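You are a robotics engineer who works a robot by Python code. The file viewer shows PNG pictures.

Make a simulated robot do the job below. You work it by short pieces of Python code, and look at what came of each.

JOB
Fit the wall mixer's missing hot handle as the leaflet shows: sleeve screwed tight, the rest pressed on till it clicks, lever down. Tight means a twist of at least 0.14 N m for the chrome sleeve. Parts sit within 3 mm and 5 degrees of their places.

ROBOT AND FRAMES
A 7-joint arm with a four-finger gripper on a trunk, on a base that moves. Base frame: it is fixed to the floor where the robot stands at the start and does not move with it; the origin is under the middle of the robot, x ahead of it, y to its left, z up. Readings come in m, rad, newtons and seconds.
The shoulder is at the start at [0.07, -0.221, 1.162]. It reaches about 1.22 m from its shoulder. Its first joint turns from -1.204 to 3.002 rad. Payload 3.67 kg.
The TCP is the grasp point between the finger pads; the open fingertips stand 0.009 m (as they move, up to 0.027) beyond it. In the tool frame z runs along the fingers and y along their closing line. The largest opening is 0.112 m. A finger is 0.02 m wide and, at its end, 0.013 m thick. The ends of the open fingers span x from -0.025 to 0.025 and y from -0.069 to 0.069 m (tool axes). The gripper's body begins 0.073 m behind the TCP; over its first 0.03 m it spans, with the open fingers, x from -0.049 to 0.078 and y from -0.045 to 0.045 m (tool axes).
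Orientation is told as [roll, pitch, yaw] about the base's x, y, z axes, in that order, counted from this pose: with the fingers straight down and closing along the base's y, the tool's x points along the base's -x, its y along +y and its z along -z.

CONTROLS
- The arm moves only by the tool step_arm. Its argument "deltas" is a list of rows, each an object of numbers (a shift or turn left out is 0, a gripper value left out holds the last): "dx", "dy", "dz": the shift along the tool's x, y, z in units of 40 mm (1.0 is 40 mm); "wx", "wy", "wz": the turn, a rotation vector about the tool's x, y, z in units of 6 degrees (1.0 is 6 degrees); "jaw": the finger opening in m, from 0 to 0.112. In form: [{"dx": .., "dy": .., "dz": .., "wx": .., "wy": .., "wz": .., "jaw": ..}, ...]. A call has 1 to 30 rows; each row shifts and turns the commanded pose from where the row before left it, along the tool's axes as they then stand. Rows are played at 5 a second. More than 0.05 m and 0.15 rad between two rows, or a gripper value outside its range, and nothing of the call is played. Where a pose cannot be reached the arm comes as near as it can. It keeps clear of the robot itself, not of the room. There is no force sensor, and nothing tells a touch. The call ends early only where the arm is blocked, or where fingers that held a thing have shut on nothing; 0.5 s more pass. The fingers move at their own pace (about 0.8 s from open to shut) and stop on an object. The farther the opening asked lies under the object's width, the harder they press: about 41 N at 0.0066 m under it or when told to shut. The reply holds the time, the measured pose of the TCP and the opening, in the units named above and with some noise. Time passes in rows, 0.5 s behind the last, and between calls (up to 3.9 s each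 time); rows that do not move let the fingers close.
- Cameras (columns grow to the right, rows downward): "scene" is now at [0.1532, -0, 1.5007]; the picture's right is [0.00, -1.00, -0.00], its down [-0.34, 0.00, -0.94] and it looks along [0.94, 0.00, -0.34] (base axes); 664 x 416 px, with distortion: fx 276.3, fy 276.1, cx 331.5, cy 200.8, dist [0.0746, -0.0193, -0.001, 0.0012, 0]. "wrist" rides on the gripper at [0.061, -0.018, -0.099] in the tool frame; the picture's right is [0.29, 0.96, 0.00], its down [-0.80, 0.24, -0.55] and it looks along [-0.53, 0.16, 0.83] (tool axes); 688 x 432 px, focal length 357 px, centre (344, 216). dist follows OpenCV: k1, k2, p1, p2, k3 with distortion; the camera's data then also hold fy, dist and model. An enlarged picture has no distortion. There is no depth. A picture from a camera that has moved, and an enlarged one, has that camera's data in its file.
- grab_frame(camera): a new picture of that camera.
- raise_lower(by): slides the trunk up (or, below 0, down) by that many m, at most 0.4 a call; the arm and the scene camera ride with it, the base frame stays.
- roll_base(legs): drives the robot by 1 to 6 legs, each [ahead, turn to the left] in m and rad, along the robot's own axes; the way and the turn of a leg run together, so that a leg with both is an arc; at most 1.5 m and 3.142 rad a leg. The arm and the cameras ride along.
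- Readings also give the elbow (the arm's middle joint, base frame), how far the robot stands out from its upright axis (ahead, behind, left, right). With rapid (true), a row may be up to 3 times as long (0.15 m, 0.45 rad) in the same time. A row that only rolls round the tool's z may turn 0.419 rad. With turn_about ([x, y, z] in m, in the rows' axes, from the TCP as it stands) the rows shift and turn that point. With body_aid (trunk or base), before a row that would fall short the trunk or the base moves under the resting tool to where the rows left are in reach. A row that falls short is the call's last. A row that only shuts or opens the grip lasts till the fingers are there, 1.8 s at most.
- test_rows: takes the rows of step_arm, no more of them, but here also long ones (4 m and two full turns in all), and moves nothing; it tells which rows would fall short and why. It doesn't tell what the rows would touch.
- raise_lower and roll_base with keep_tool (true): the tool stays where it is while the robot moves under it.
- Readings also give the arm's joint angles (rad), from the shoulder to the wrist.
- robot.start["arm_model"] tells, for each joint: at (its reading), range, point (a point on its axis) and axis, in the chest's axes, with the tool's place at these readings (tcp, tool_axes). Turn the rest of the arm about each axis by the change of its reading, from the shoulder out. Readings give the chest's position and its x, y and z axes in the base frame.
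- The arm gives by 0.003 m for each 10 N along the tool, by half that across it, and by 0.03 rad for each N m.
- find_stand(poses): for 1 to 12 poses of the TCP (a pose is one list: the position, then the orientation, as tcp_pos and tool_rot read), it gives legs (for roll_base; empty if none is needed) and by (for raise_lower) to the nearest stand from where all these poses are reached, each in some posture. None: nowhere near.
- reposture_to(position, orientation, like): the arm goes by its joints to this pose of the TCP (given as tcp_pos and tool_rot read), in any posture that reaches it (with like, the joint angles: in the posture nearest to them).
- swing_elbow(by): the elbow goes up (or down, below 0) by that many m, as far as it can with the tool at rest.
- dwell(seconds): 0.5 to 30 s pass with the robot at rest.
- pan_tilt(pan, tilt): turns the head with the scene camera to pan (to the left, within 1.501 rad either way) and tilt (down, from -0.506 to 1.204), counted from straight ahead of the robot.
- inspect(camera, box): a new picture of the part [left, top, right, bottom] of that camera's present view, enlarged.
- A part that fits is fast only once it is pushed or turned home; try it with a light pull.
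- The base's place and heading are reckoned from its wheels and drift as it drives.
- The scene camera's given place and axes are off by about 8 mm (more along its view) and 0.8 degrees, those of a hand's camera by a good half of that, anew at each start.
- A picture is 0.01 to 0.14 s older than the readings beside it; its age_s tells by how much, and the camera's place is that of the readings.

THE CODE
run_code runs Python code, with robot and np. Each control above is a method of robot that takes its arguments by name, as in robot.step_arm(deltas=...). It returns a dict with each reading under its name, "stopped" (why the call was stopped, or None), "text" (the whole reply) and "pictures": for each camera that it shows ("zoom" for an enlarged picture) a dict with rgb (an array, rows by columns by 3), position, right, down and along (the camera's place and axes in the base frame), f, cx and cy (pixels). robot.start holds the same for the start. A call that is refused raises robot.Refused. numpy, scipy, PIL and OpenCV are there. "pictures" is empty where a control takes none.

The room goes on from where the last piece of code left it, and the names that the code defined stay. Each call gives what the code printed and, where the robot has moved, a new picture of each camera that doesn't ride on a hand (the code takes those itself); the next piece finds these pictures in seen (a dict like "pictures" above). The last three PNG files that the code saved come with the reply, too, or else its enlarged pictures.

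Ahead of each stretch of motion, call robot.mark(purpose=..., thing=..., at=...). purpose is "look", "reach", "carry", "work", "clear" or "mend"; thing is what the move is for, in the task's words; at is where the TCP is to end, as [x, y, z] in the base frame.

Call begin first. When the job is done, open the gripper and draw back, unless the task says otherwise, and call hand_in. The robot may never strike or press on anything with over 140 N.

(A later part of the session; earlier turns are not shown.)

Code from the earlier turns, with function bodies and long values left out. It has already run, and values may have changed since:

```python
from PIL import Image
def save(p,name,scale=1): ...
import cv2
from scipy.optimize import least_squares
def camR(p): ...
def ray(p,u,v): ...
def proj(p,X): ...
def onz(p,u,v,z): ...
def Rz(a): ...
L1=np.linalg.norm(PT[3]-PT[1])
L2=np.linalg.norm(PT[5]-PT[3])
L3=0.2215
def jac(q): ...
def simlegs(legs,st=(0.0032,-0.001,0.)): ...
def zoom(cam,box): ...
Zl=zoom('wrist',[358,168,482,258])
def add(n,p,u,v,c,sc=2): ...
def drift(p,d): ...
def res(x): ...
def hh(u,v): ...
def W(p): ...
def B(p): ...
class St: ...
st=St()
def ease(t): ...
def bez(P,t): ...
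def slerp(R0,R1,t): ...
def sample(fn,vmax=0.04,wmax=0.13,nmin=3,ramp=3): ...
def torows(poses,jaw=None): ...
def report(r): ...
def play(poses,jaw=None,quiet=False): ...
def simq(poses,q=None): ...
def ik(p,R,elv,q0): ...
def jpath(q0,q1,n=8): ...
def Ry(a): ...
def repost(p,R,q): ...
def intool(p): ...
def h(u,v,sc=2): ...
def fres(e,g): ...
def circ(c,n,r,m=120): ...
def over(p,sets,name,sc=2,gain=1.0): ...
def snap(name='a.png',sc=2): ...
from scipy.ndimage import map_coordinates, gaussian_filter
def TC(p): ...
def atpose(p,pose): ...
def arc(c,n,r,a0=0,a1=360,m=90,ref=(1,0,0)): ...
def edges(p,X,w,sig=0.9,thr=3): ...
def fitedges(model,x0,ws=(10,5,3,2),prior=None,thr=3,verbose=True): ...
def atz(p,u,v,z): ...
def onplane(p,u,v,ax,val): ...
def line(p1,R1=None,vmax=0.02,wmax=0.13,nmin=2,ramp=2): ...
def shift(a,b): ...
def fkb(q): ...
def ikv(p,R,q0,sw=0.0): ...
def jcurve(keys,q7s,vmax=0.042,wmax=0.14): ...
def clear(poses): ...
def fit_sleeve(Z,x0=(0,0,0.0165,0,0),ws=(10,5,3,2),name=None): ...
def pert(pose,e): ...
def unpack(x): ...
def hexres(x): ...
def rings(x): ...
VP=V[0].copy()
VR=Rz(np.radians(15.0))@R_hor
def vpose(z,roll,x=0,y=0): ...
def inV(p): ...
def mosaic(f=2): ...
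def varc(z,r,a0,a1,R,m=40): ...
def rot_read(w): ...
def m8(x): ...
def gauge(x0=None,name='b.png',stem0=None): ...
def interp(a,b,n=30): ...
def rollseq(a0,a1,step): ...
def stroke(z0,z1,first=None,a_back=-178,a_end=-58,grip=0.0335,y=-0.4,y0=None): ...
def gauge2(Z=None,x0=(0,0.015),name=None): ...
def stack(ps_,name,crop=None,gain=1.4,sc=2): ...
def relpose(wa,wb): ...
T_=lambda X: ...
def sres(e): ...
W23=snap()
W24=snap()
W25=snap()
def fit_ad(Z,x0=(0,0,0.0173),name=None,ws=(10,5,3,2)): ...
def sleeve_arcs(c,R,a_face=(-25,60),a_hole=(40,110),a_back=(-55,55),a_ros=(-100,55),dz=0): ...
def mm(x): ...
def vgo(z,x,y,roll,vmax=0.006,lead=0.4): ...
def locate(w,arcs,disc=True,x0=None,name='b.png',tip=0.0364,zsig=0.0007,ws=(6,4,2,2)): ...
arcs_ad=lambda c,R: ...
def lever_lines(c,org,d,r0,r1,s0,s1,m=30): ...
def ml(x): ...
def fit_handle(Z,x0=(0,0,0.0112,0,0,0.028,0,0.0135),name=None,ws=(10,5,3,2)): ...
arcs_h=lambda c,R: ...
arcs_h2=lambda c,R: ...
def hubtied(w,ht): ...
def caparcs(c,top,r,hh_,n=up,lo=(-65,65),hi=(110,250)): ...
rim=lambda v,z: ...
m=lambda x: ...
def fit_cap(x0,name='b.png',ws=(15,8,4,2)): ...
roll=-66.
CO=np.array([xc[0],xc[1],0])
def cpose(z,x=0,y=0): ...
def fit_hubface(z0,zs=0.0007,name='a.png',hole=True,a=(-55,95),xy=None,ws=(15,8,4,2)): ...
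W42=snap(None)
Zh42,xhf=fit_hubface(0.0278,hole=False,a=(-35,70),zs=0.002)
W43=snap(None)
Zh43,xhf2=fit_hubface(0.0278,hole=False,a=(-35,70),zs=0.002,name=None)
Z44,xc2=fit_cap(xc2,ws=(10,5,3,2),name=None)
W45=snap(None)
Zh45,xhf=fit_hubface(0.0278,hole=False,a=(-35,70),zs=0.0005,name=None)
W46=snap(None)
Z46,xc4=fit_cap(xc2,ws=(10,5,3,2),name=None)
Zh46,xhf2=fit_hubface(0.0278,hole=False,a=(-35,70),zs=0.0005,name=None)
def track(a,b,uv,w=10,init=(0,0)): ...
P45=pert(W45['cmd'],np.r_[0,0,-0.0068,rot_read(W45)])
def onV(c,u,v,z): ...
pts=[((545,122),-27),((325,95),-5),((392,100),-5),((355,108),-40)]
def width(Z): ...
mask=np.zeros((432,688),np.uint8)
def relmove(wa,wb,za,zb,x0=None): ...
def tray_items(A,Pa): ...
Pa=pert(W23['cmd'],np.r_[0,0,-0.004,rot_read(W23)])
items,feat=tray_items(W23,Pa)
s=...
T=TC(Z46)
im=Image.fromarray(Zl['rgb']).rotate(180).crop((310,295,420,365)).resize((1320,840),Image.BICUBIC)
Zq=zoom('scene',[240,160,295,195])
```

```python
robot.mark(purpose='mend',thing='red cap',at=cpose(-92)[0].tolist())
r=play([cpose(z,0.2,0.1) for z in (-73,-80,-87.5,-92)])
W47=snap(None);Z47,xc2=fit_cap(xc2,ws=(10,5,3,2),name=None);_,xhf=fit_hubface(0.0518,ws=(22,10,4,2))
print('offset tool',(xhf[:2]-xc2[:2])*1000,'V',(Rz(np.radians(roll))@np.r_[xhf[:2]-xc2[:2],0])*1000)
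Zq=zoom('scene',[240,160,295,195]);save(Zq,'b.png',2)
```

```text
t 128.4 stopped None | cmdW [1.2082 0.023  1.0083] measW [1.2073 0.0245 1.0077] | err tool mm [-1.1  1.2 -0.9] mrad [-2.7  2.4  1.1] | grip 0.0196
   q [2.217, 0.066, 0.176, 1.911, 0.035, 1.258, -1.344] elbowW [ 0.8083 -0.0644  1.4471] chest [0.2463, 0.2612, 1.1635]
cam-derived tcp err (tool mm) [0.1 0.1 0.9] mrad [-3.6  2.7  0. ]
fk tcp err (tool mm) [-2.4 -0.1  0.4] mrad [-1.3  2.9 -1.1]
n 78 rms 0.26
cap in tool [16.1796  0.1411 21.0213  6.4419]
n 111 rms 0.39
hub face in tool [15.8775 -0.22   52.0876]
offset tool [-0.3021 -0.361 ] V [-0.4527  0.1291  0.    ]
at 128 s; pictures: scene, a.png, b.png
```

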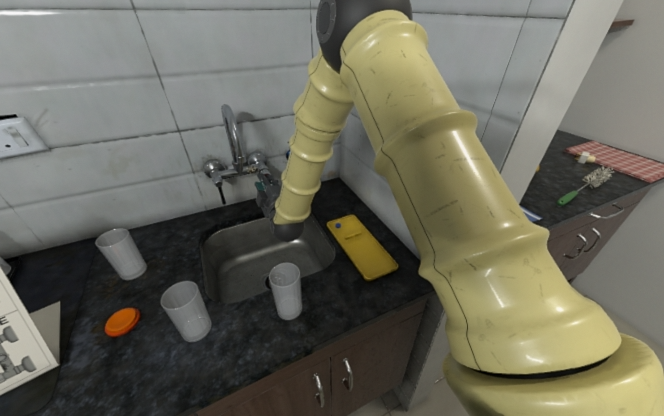

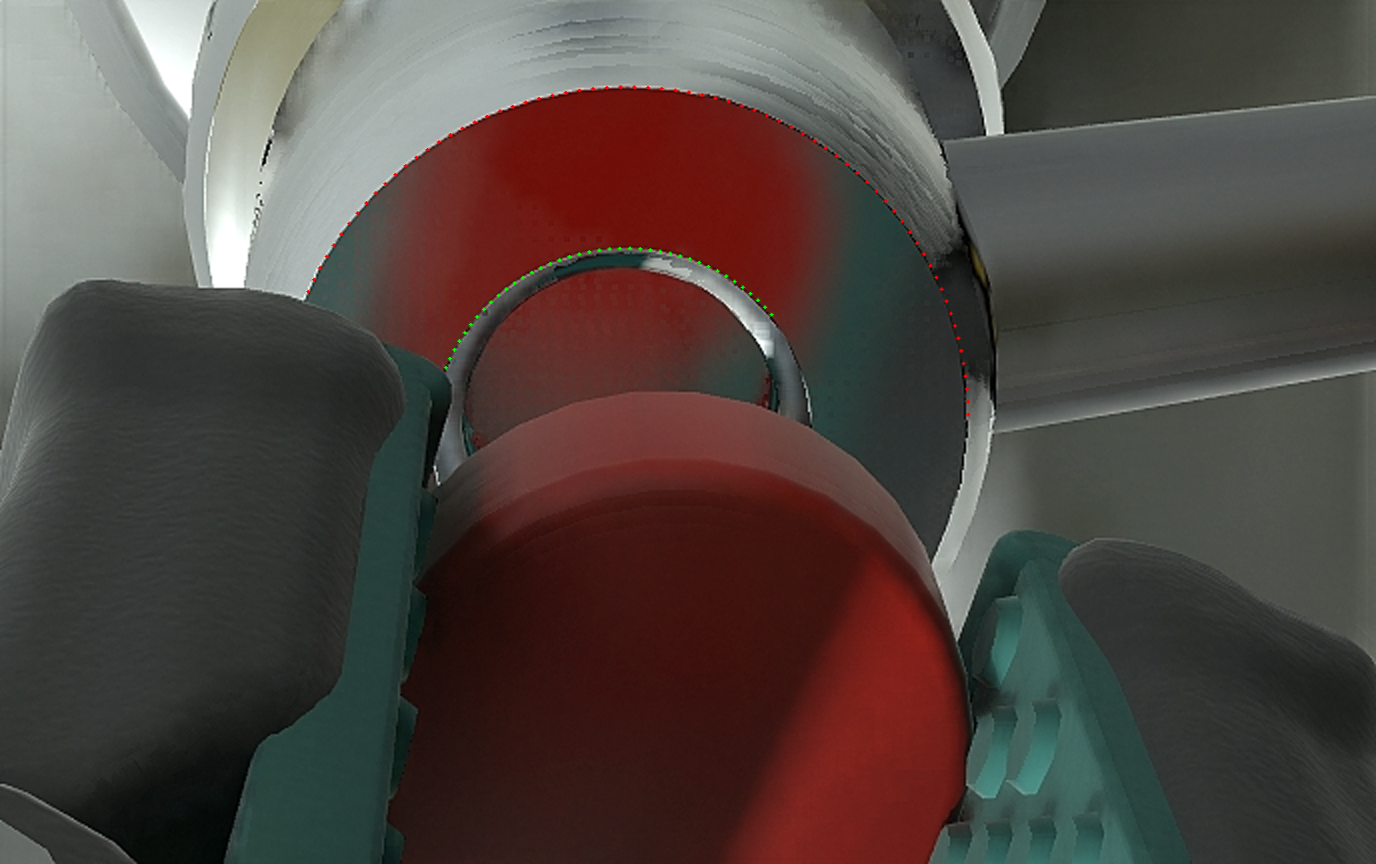

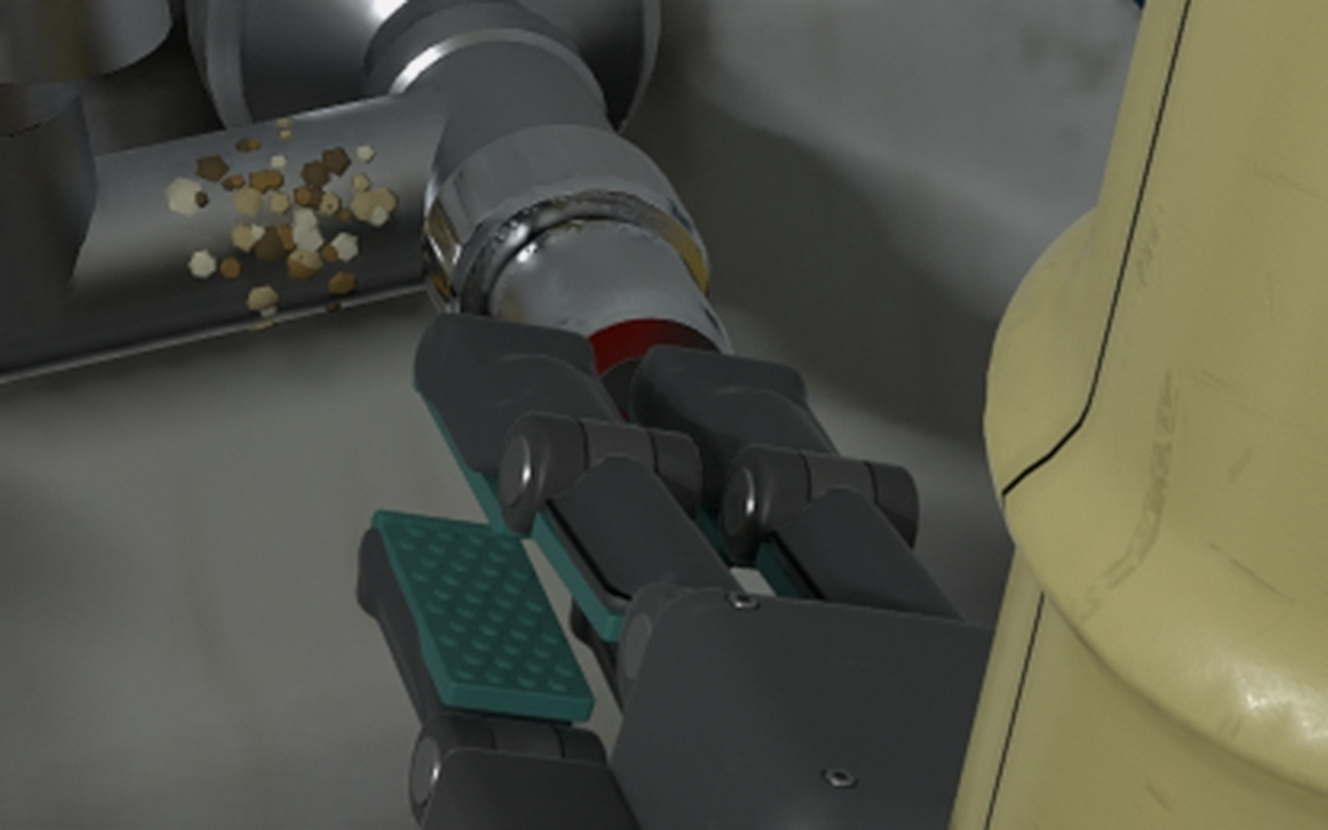

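```python
import inspect as _i
Wn=snap('w.png')
print(inV(st.p), CO, roll)
```

```text
cam-derived tcp err (tool mm) [0.1 0.1 0.9] mrad [-3.6  2.7  0. ]
fk tcp err (tool mm) [-2.4 -0.1  0.4] mrad [-1.3  2.9 -1.1]
[ -6.5104  14.7665 -92.    ] [0.0161 0.0002 0.    ] -66.0
at 128 s; pictures: w.png
```

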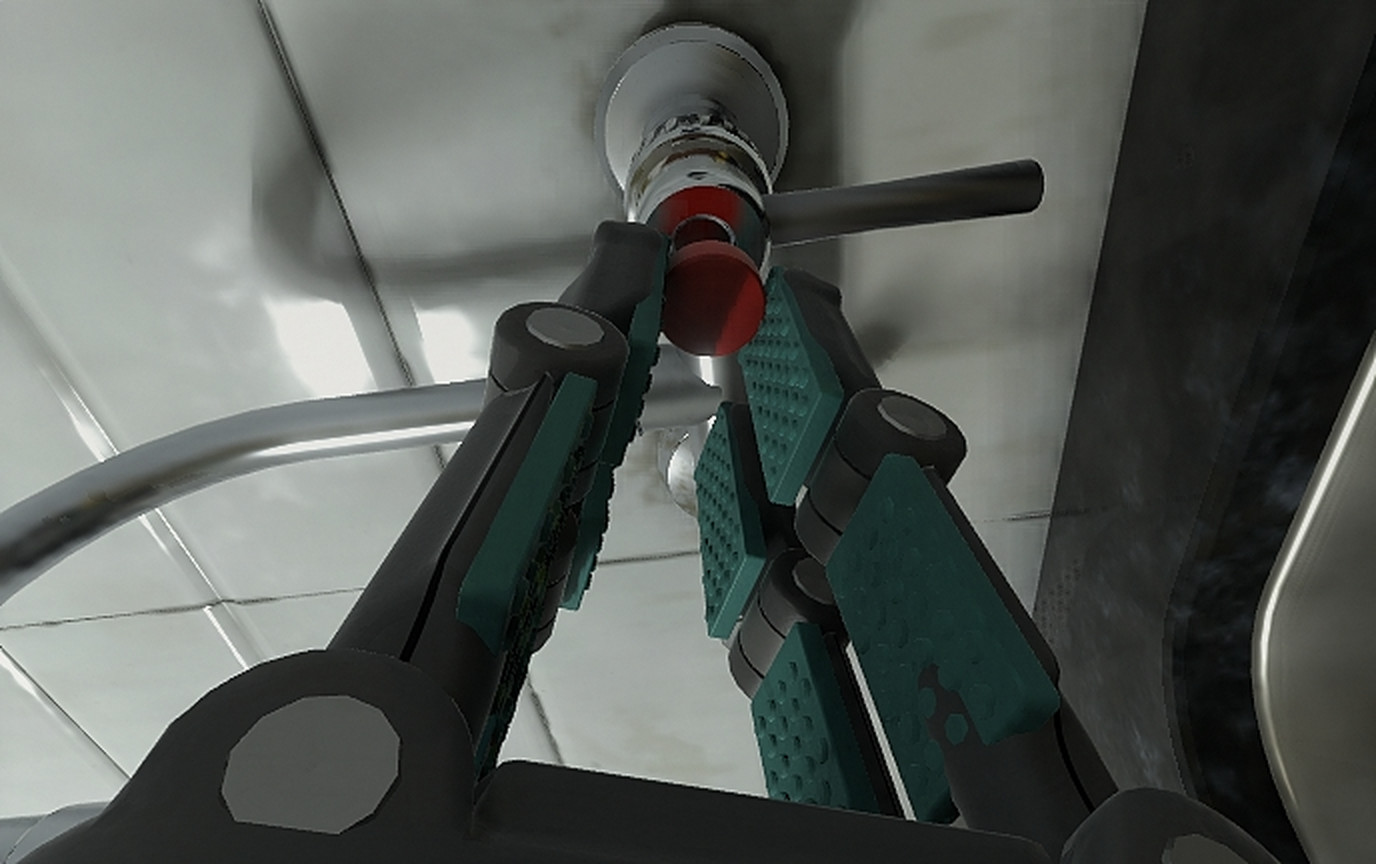

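```python
save(Zh45,'a.png',2)
Z=zoom('wrist',[285,85,425,173]); save(Z,'b.png',2)
Z=zoom('scene',[215,140,325,209]); save(Z,'c.png',2)
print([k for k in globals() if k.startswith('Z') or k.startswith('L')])
```

```text
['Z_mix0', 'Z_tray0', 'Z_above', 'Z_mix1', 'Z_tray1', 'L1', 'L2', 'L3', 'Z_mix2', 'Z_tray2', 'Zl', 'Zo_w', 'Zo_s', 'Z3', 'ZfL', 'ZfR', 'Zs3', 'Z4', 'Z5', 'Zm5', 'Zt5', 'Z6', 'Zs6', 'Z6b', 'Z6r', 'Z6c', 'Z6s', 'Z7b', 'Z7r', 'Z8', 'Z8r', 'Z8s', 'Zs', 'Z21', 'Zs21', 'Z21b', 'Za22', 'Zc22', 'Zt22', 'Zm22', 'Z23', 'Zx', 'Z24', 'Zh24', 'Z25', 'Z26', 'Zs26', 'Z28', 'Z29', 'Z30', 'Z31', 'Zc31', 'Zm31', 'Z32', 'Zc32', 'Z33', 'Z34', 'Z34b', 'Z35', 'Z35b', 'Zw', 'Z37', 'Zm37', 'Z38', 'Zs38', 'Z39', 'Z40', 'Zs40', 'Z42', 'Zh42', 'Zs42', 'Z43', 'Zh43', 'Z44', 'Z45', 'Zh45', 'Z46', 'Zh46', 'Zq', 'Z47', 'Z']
at 128 s; pictures: a.png, b.png, c.png
```

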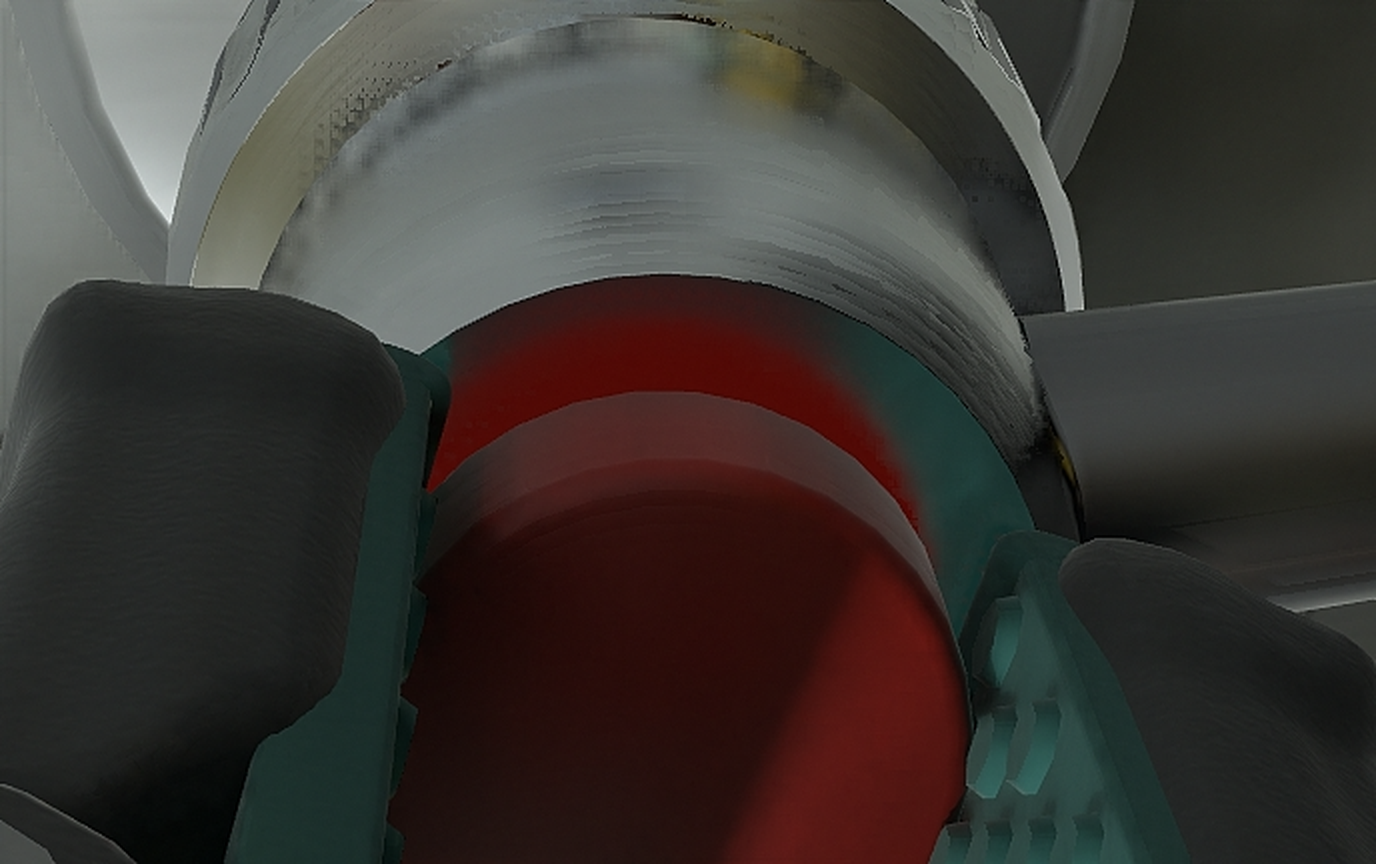

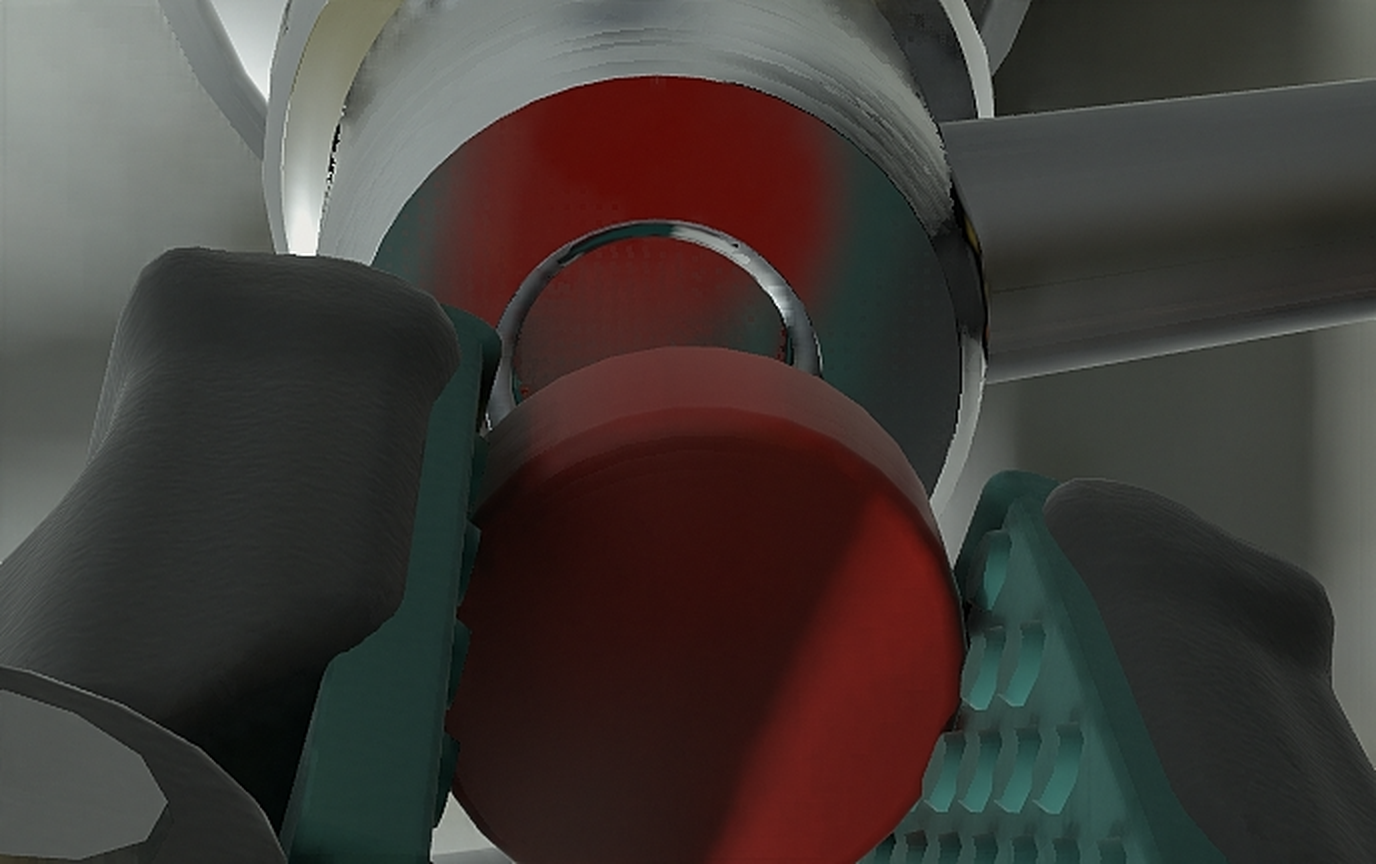

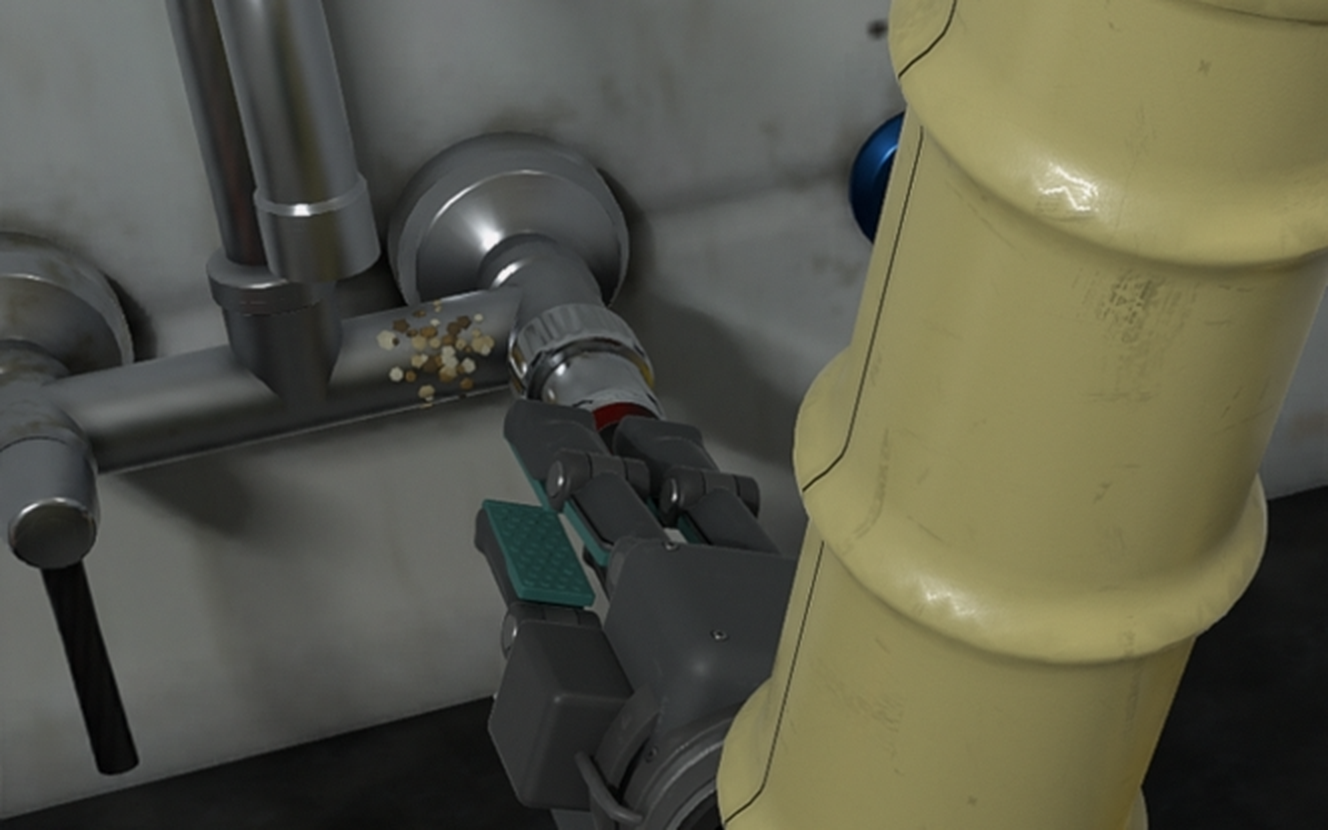

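```python
for n,k in zip(('a.png','b.png','c.png'),(L1,L2,L3)):
    try: save(k,n,2)
    except Exception as e: print(e)
```

```text
invalid index to scalar variable.
invalid index to scalar variable.
'float' object is not subscriptable
at 128 s; pictures: none, as the robot has not moved
```

```python
save(Zl,'a.png',2)
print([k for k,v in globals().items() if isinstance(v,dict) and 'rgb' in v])
```

```text
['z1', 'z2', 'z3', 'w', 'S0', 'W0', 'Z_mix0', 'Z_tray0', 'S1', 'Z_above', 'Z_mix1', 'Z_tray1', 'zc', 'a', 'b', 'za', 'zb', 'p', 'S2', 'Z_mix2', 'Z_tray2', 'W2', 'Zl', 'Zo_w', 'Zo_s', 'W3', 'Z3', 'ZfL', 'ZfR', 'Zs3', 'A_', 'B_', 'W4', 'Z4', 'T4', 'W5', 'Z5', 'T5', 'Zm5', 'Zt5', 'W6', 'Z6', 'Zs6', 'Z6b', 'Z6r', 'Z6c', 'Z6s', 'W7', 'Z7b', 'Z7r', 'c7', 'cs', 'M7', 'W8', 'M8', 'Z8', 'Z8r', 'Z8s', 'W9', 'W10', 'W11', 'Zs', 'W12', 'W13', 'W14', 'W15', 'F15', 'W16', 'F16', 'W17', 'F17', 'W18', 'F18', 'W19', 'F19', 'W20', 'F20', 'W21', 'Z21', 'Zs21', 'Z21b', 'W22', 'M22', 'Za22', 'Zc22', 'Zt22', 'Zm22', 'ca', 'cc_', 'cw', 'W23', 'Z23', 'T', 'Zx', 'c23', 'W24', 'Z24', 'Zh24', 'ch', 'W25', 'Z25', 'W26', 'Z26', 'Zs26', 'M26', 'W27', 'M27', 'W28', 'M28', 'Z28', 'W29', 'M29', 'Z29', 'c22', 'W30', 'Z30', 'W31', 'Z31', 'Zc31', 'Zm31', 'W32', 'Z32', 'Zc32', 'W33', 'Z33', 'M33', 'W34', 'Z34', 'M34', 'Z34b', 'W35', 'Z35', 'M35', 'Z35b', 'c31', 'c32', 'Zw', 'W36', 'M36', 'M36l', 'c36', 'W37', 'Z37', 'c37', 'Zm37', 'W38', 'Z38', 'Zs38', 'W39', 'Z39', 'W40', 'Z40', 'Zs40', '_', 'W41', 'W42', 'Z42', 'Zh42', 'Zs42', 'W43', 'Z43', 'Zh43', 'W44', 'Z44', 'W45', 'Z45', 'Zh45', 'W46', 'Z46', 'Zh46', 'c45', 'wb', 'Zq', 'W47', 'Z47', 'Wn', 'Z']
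at 128 s; pictures: a.png
```

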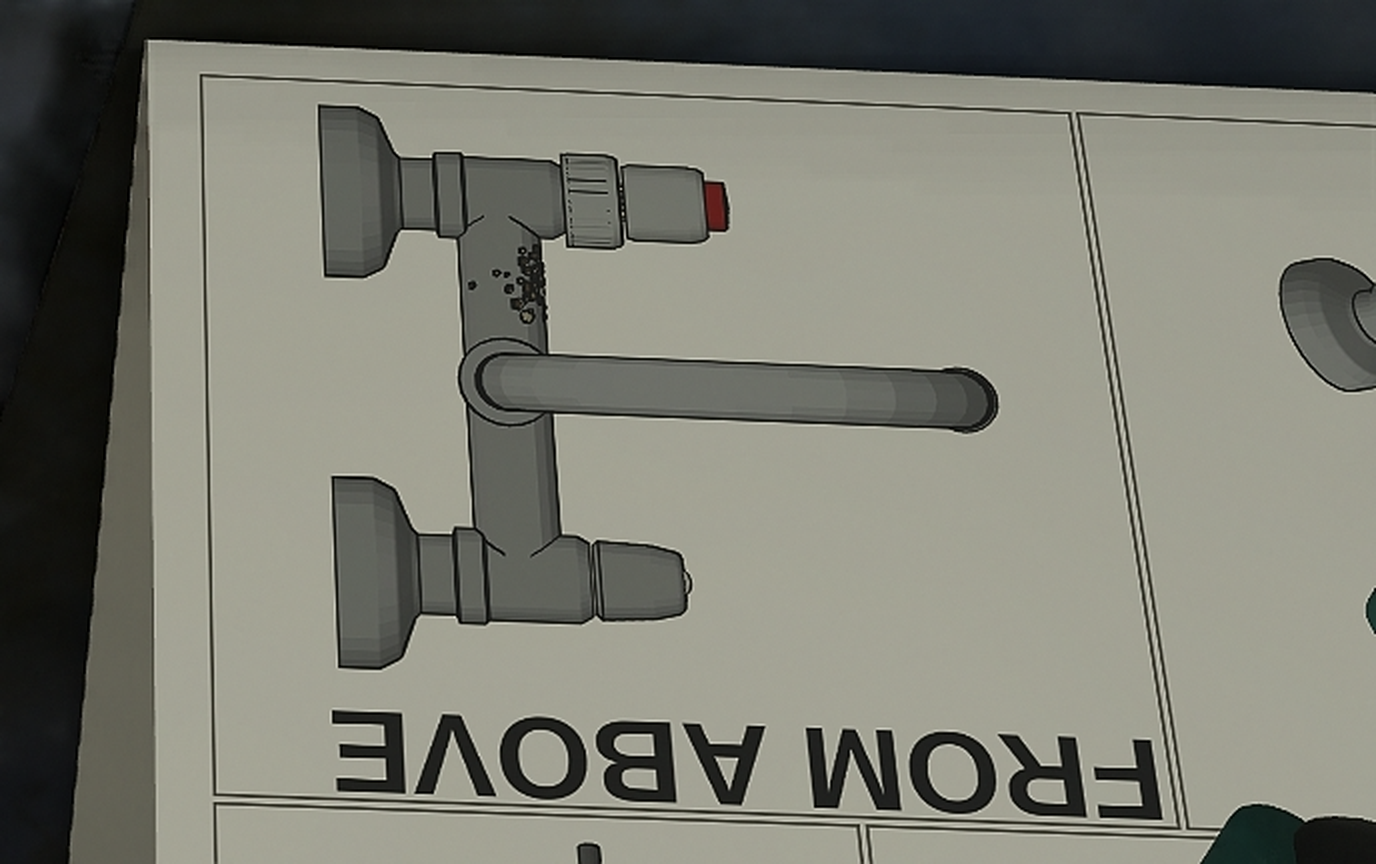

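```python
robot.mark(purpose='work',thing='red cap',at=[float(v) for v in cpose(-67.5,0.1,0.1)[0]])
r=play([cpose(z,0.1,0.1) for z in (-88,-82,-77,-74.5,-72.5,-70.5,-68,-64.5,-61,-58,-56.5)])
W48=snap(None)
Zh48,xh48=fit_hubface(0.0278,hole=False,a=(-35,70),zs=0.0005,name='c.png')
relmove(W45,W48,Zh45,Zh48)
Z48,xc48=fit_cap(xc2)
stack([Zh45,Zh48],'a.png',(0,100,688,330))
```

```text
t 130.8 stopped None | cmdW [1.2437 0.0234 1.0084] measW [1.2333 0.0239 1.0088] | err tool mm [ -0.7  -0.1 -10.4] mrad [-2.5 14.3 -0.8] | grip 0.0196
   q [2.197, 0.066, 0.183, 1.845, 0.045, 1.204, -1.354] elbowW [ 0.81   -0.0628  1.4373] chest [0.2442, 0.2595, 1.1613]
cam-derived tcp err (tool mm) [ -0.4   0.1 -10.3] mrad [-5.2 12.4  0.3]
fk tcp err (tool mm) [ -1.1   1.3 -11.3] mrad [-5.4 12.   0.4]
n 69 rms 0.44
hub face in tool [16.7467  0.1482 27.9459]
tool move [-0.51 -0.06  0.16 -2.24  2.82  0.01] cap move mm [-0.43  0.    0.11] rms 0.24
n 77 rms 0.25
cap in tool [16.2192  0.126  20.9485  6.4198]
at 131 s; pictures: scene, c.png, b.png, a.png
```

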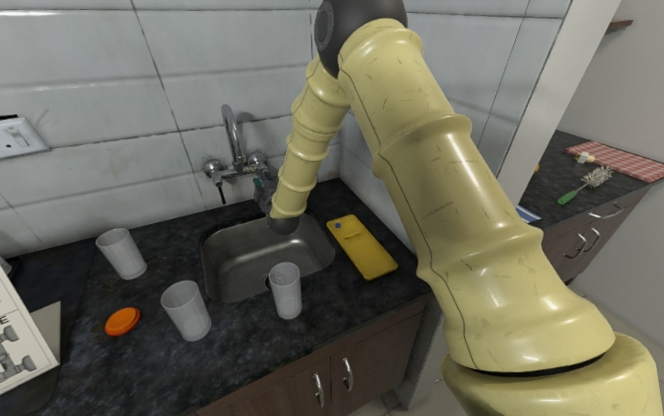

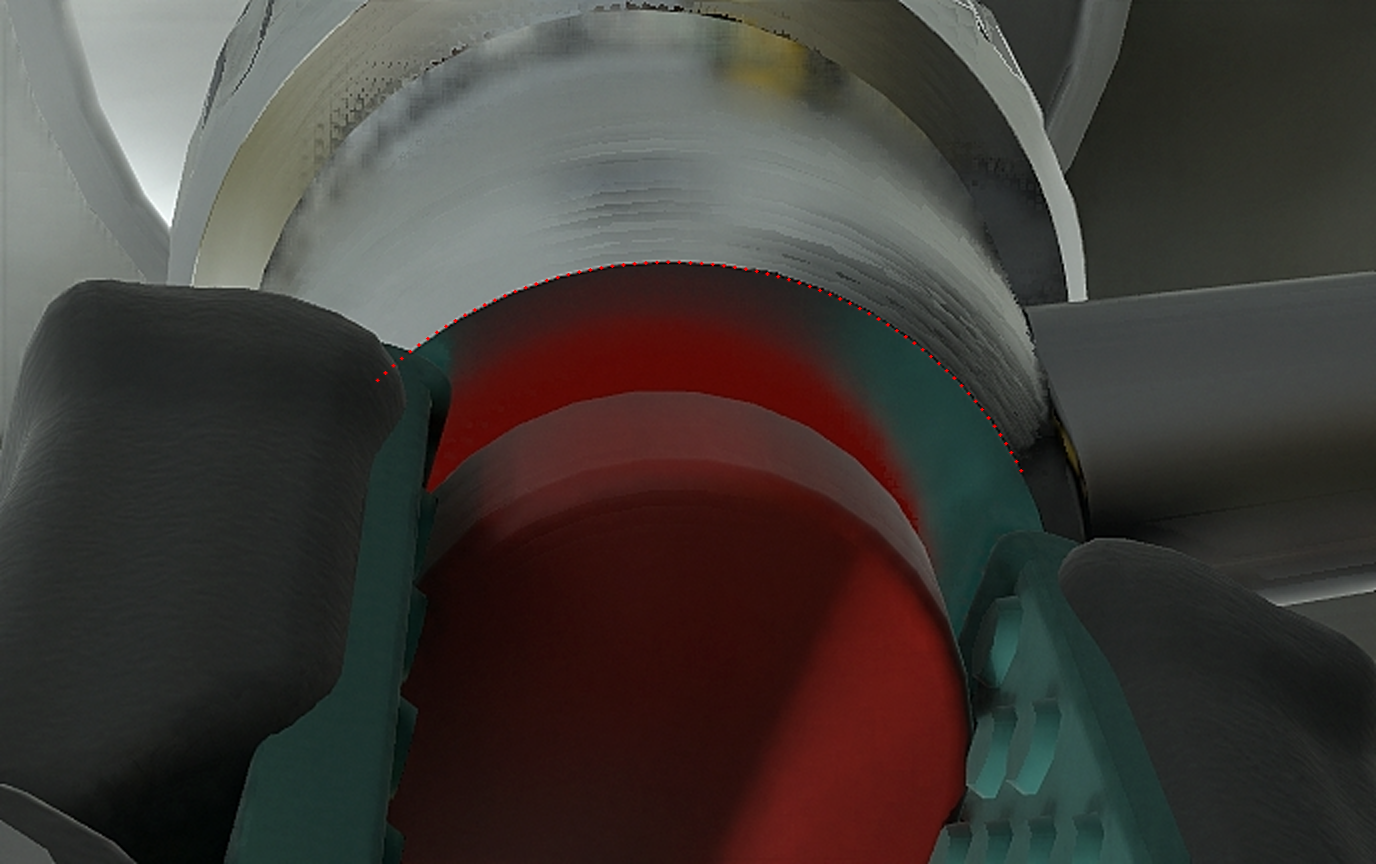

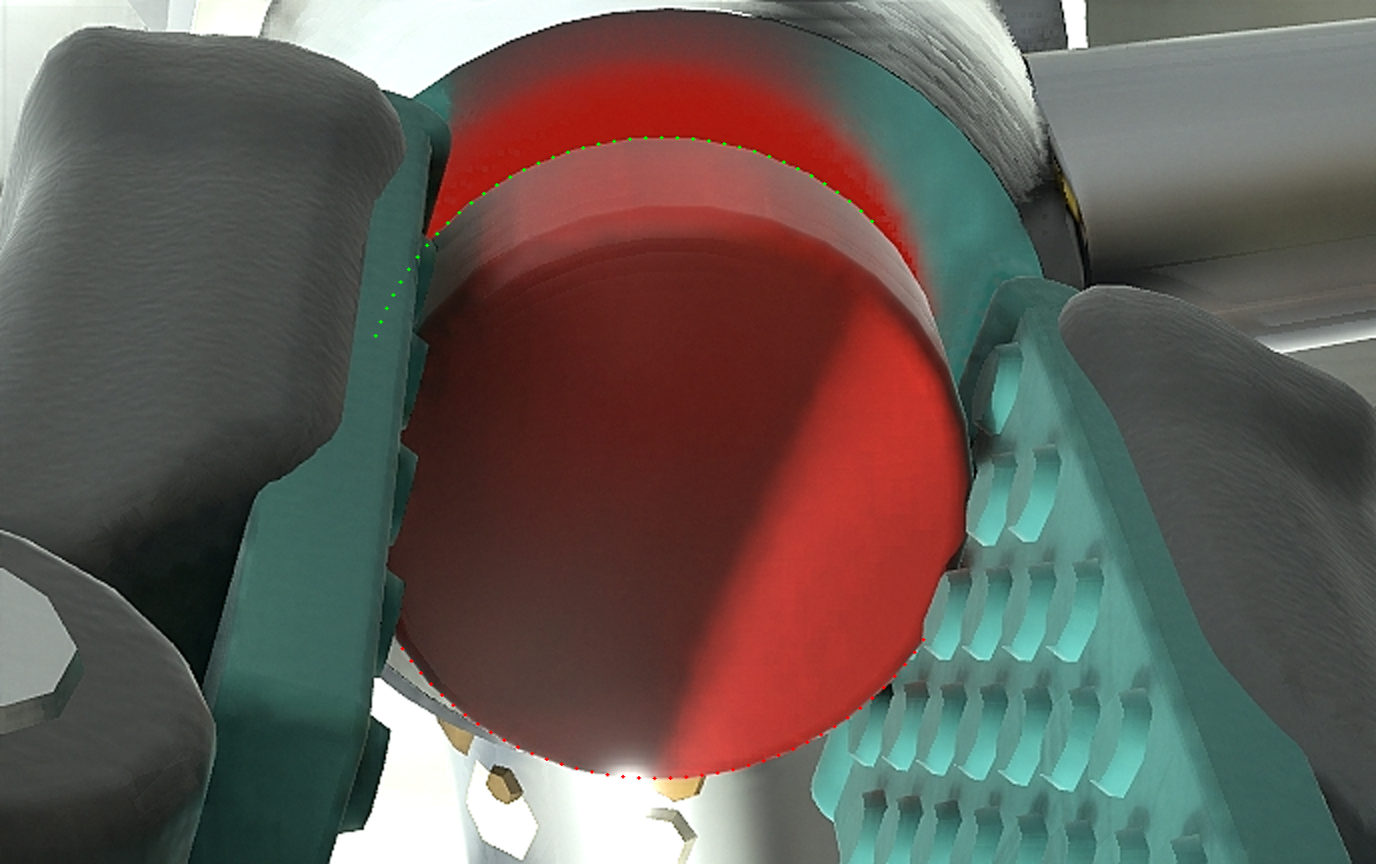

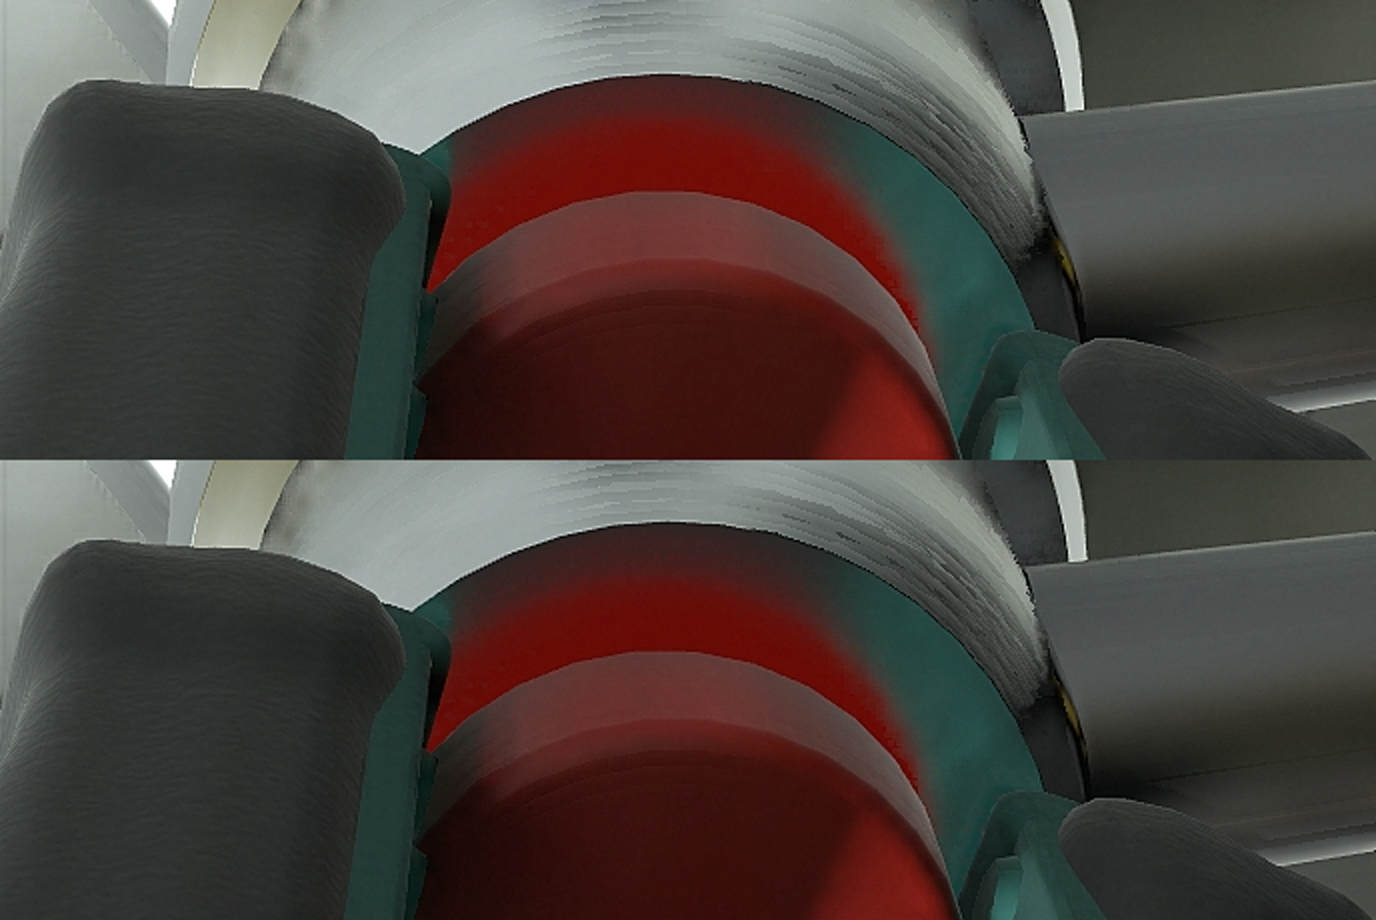

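```python
robot.mark(purpose='work',thing='red cap',at=[float(v) for v in cpose(-69.7,0.1,0.1)[0]])
r=play([cpose(z,0.1,0.1) for z in (-60,-64,-67,-68.7,-69.7)])
W49=snap(None)
Zh49,xh49=fit_hubface(0.0283,hole=False,a=(-35,70),zs=0.0007,name='c.png')
relmove(W48,W49,Zh48,Zh49)
relmove(W45,W49,Zh45,Zh49)
Z49,xc49=fit_cap(xc2)
stack([Zh48,Zh49],'a.png',(0,100,688,330))
```

```text
t 132.3 stopped None | cmdW [1.2305 0.0233 1.0084] measW [1.2317 0.0245 1.008 ] | err tool mm [-0.9  0.9  1.2] mrad [-2.3  3.3  0.1] | grip 0.0196
   q [2.201, 0.066, 0.178, 1.854, 0.033, 1.215, -1.347] elbowW [ 0.8097 -0.0647  1.4423] chest [0.2467, 0.2598, 1.1608]
cam-derived tcp err (tool mm) [-1.1 -0.7  1.5] mrad [-3.4  1.2  0.9]
fk tcp err (tool mm) [-0.2  1.3  0.9] mrad [-3.2  2.7 -1. ]
n 69 rms 0.47
hub face in tool [16.6895  0.2173 28.5887]
tool move [ 0.49 -0.19 -1.59  0.01 -8.33  0.45] cap move mm [ 0.25 -0.19 -1.45] rms 0.53
tool move [-0.03 -0.27 -1.45 -2.2  -5.12  0.72] cap move mm [-0.18 -0.19 -1.37] rms 0.44
n 77 rms 0.26
cap in tool [16.1992  0.135  20.9785  6.4439]
at 132 s; pictures: scene, c.png, b.png, a.png
```

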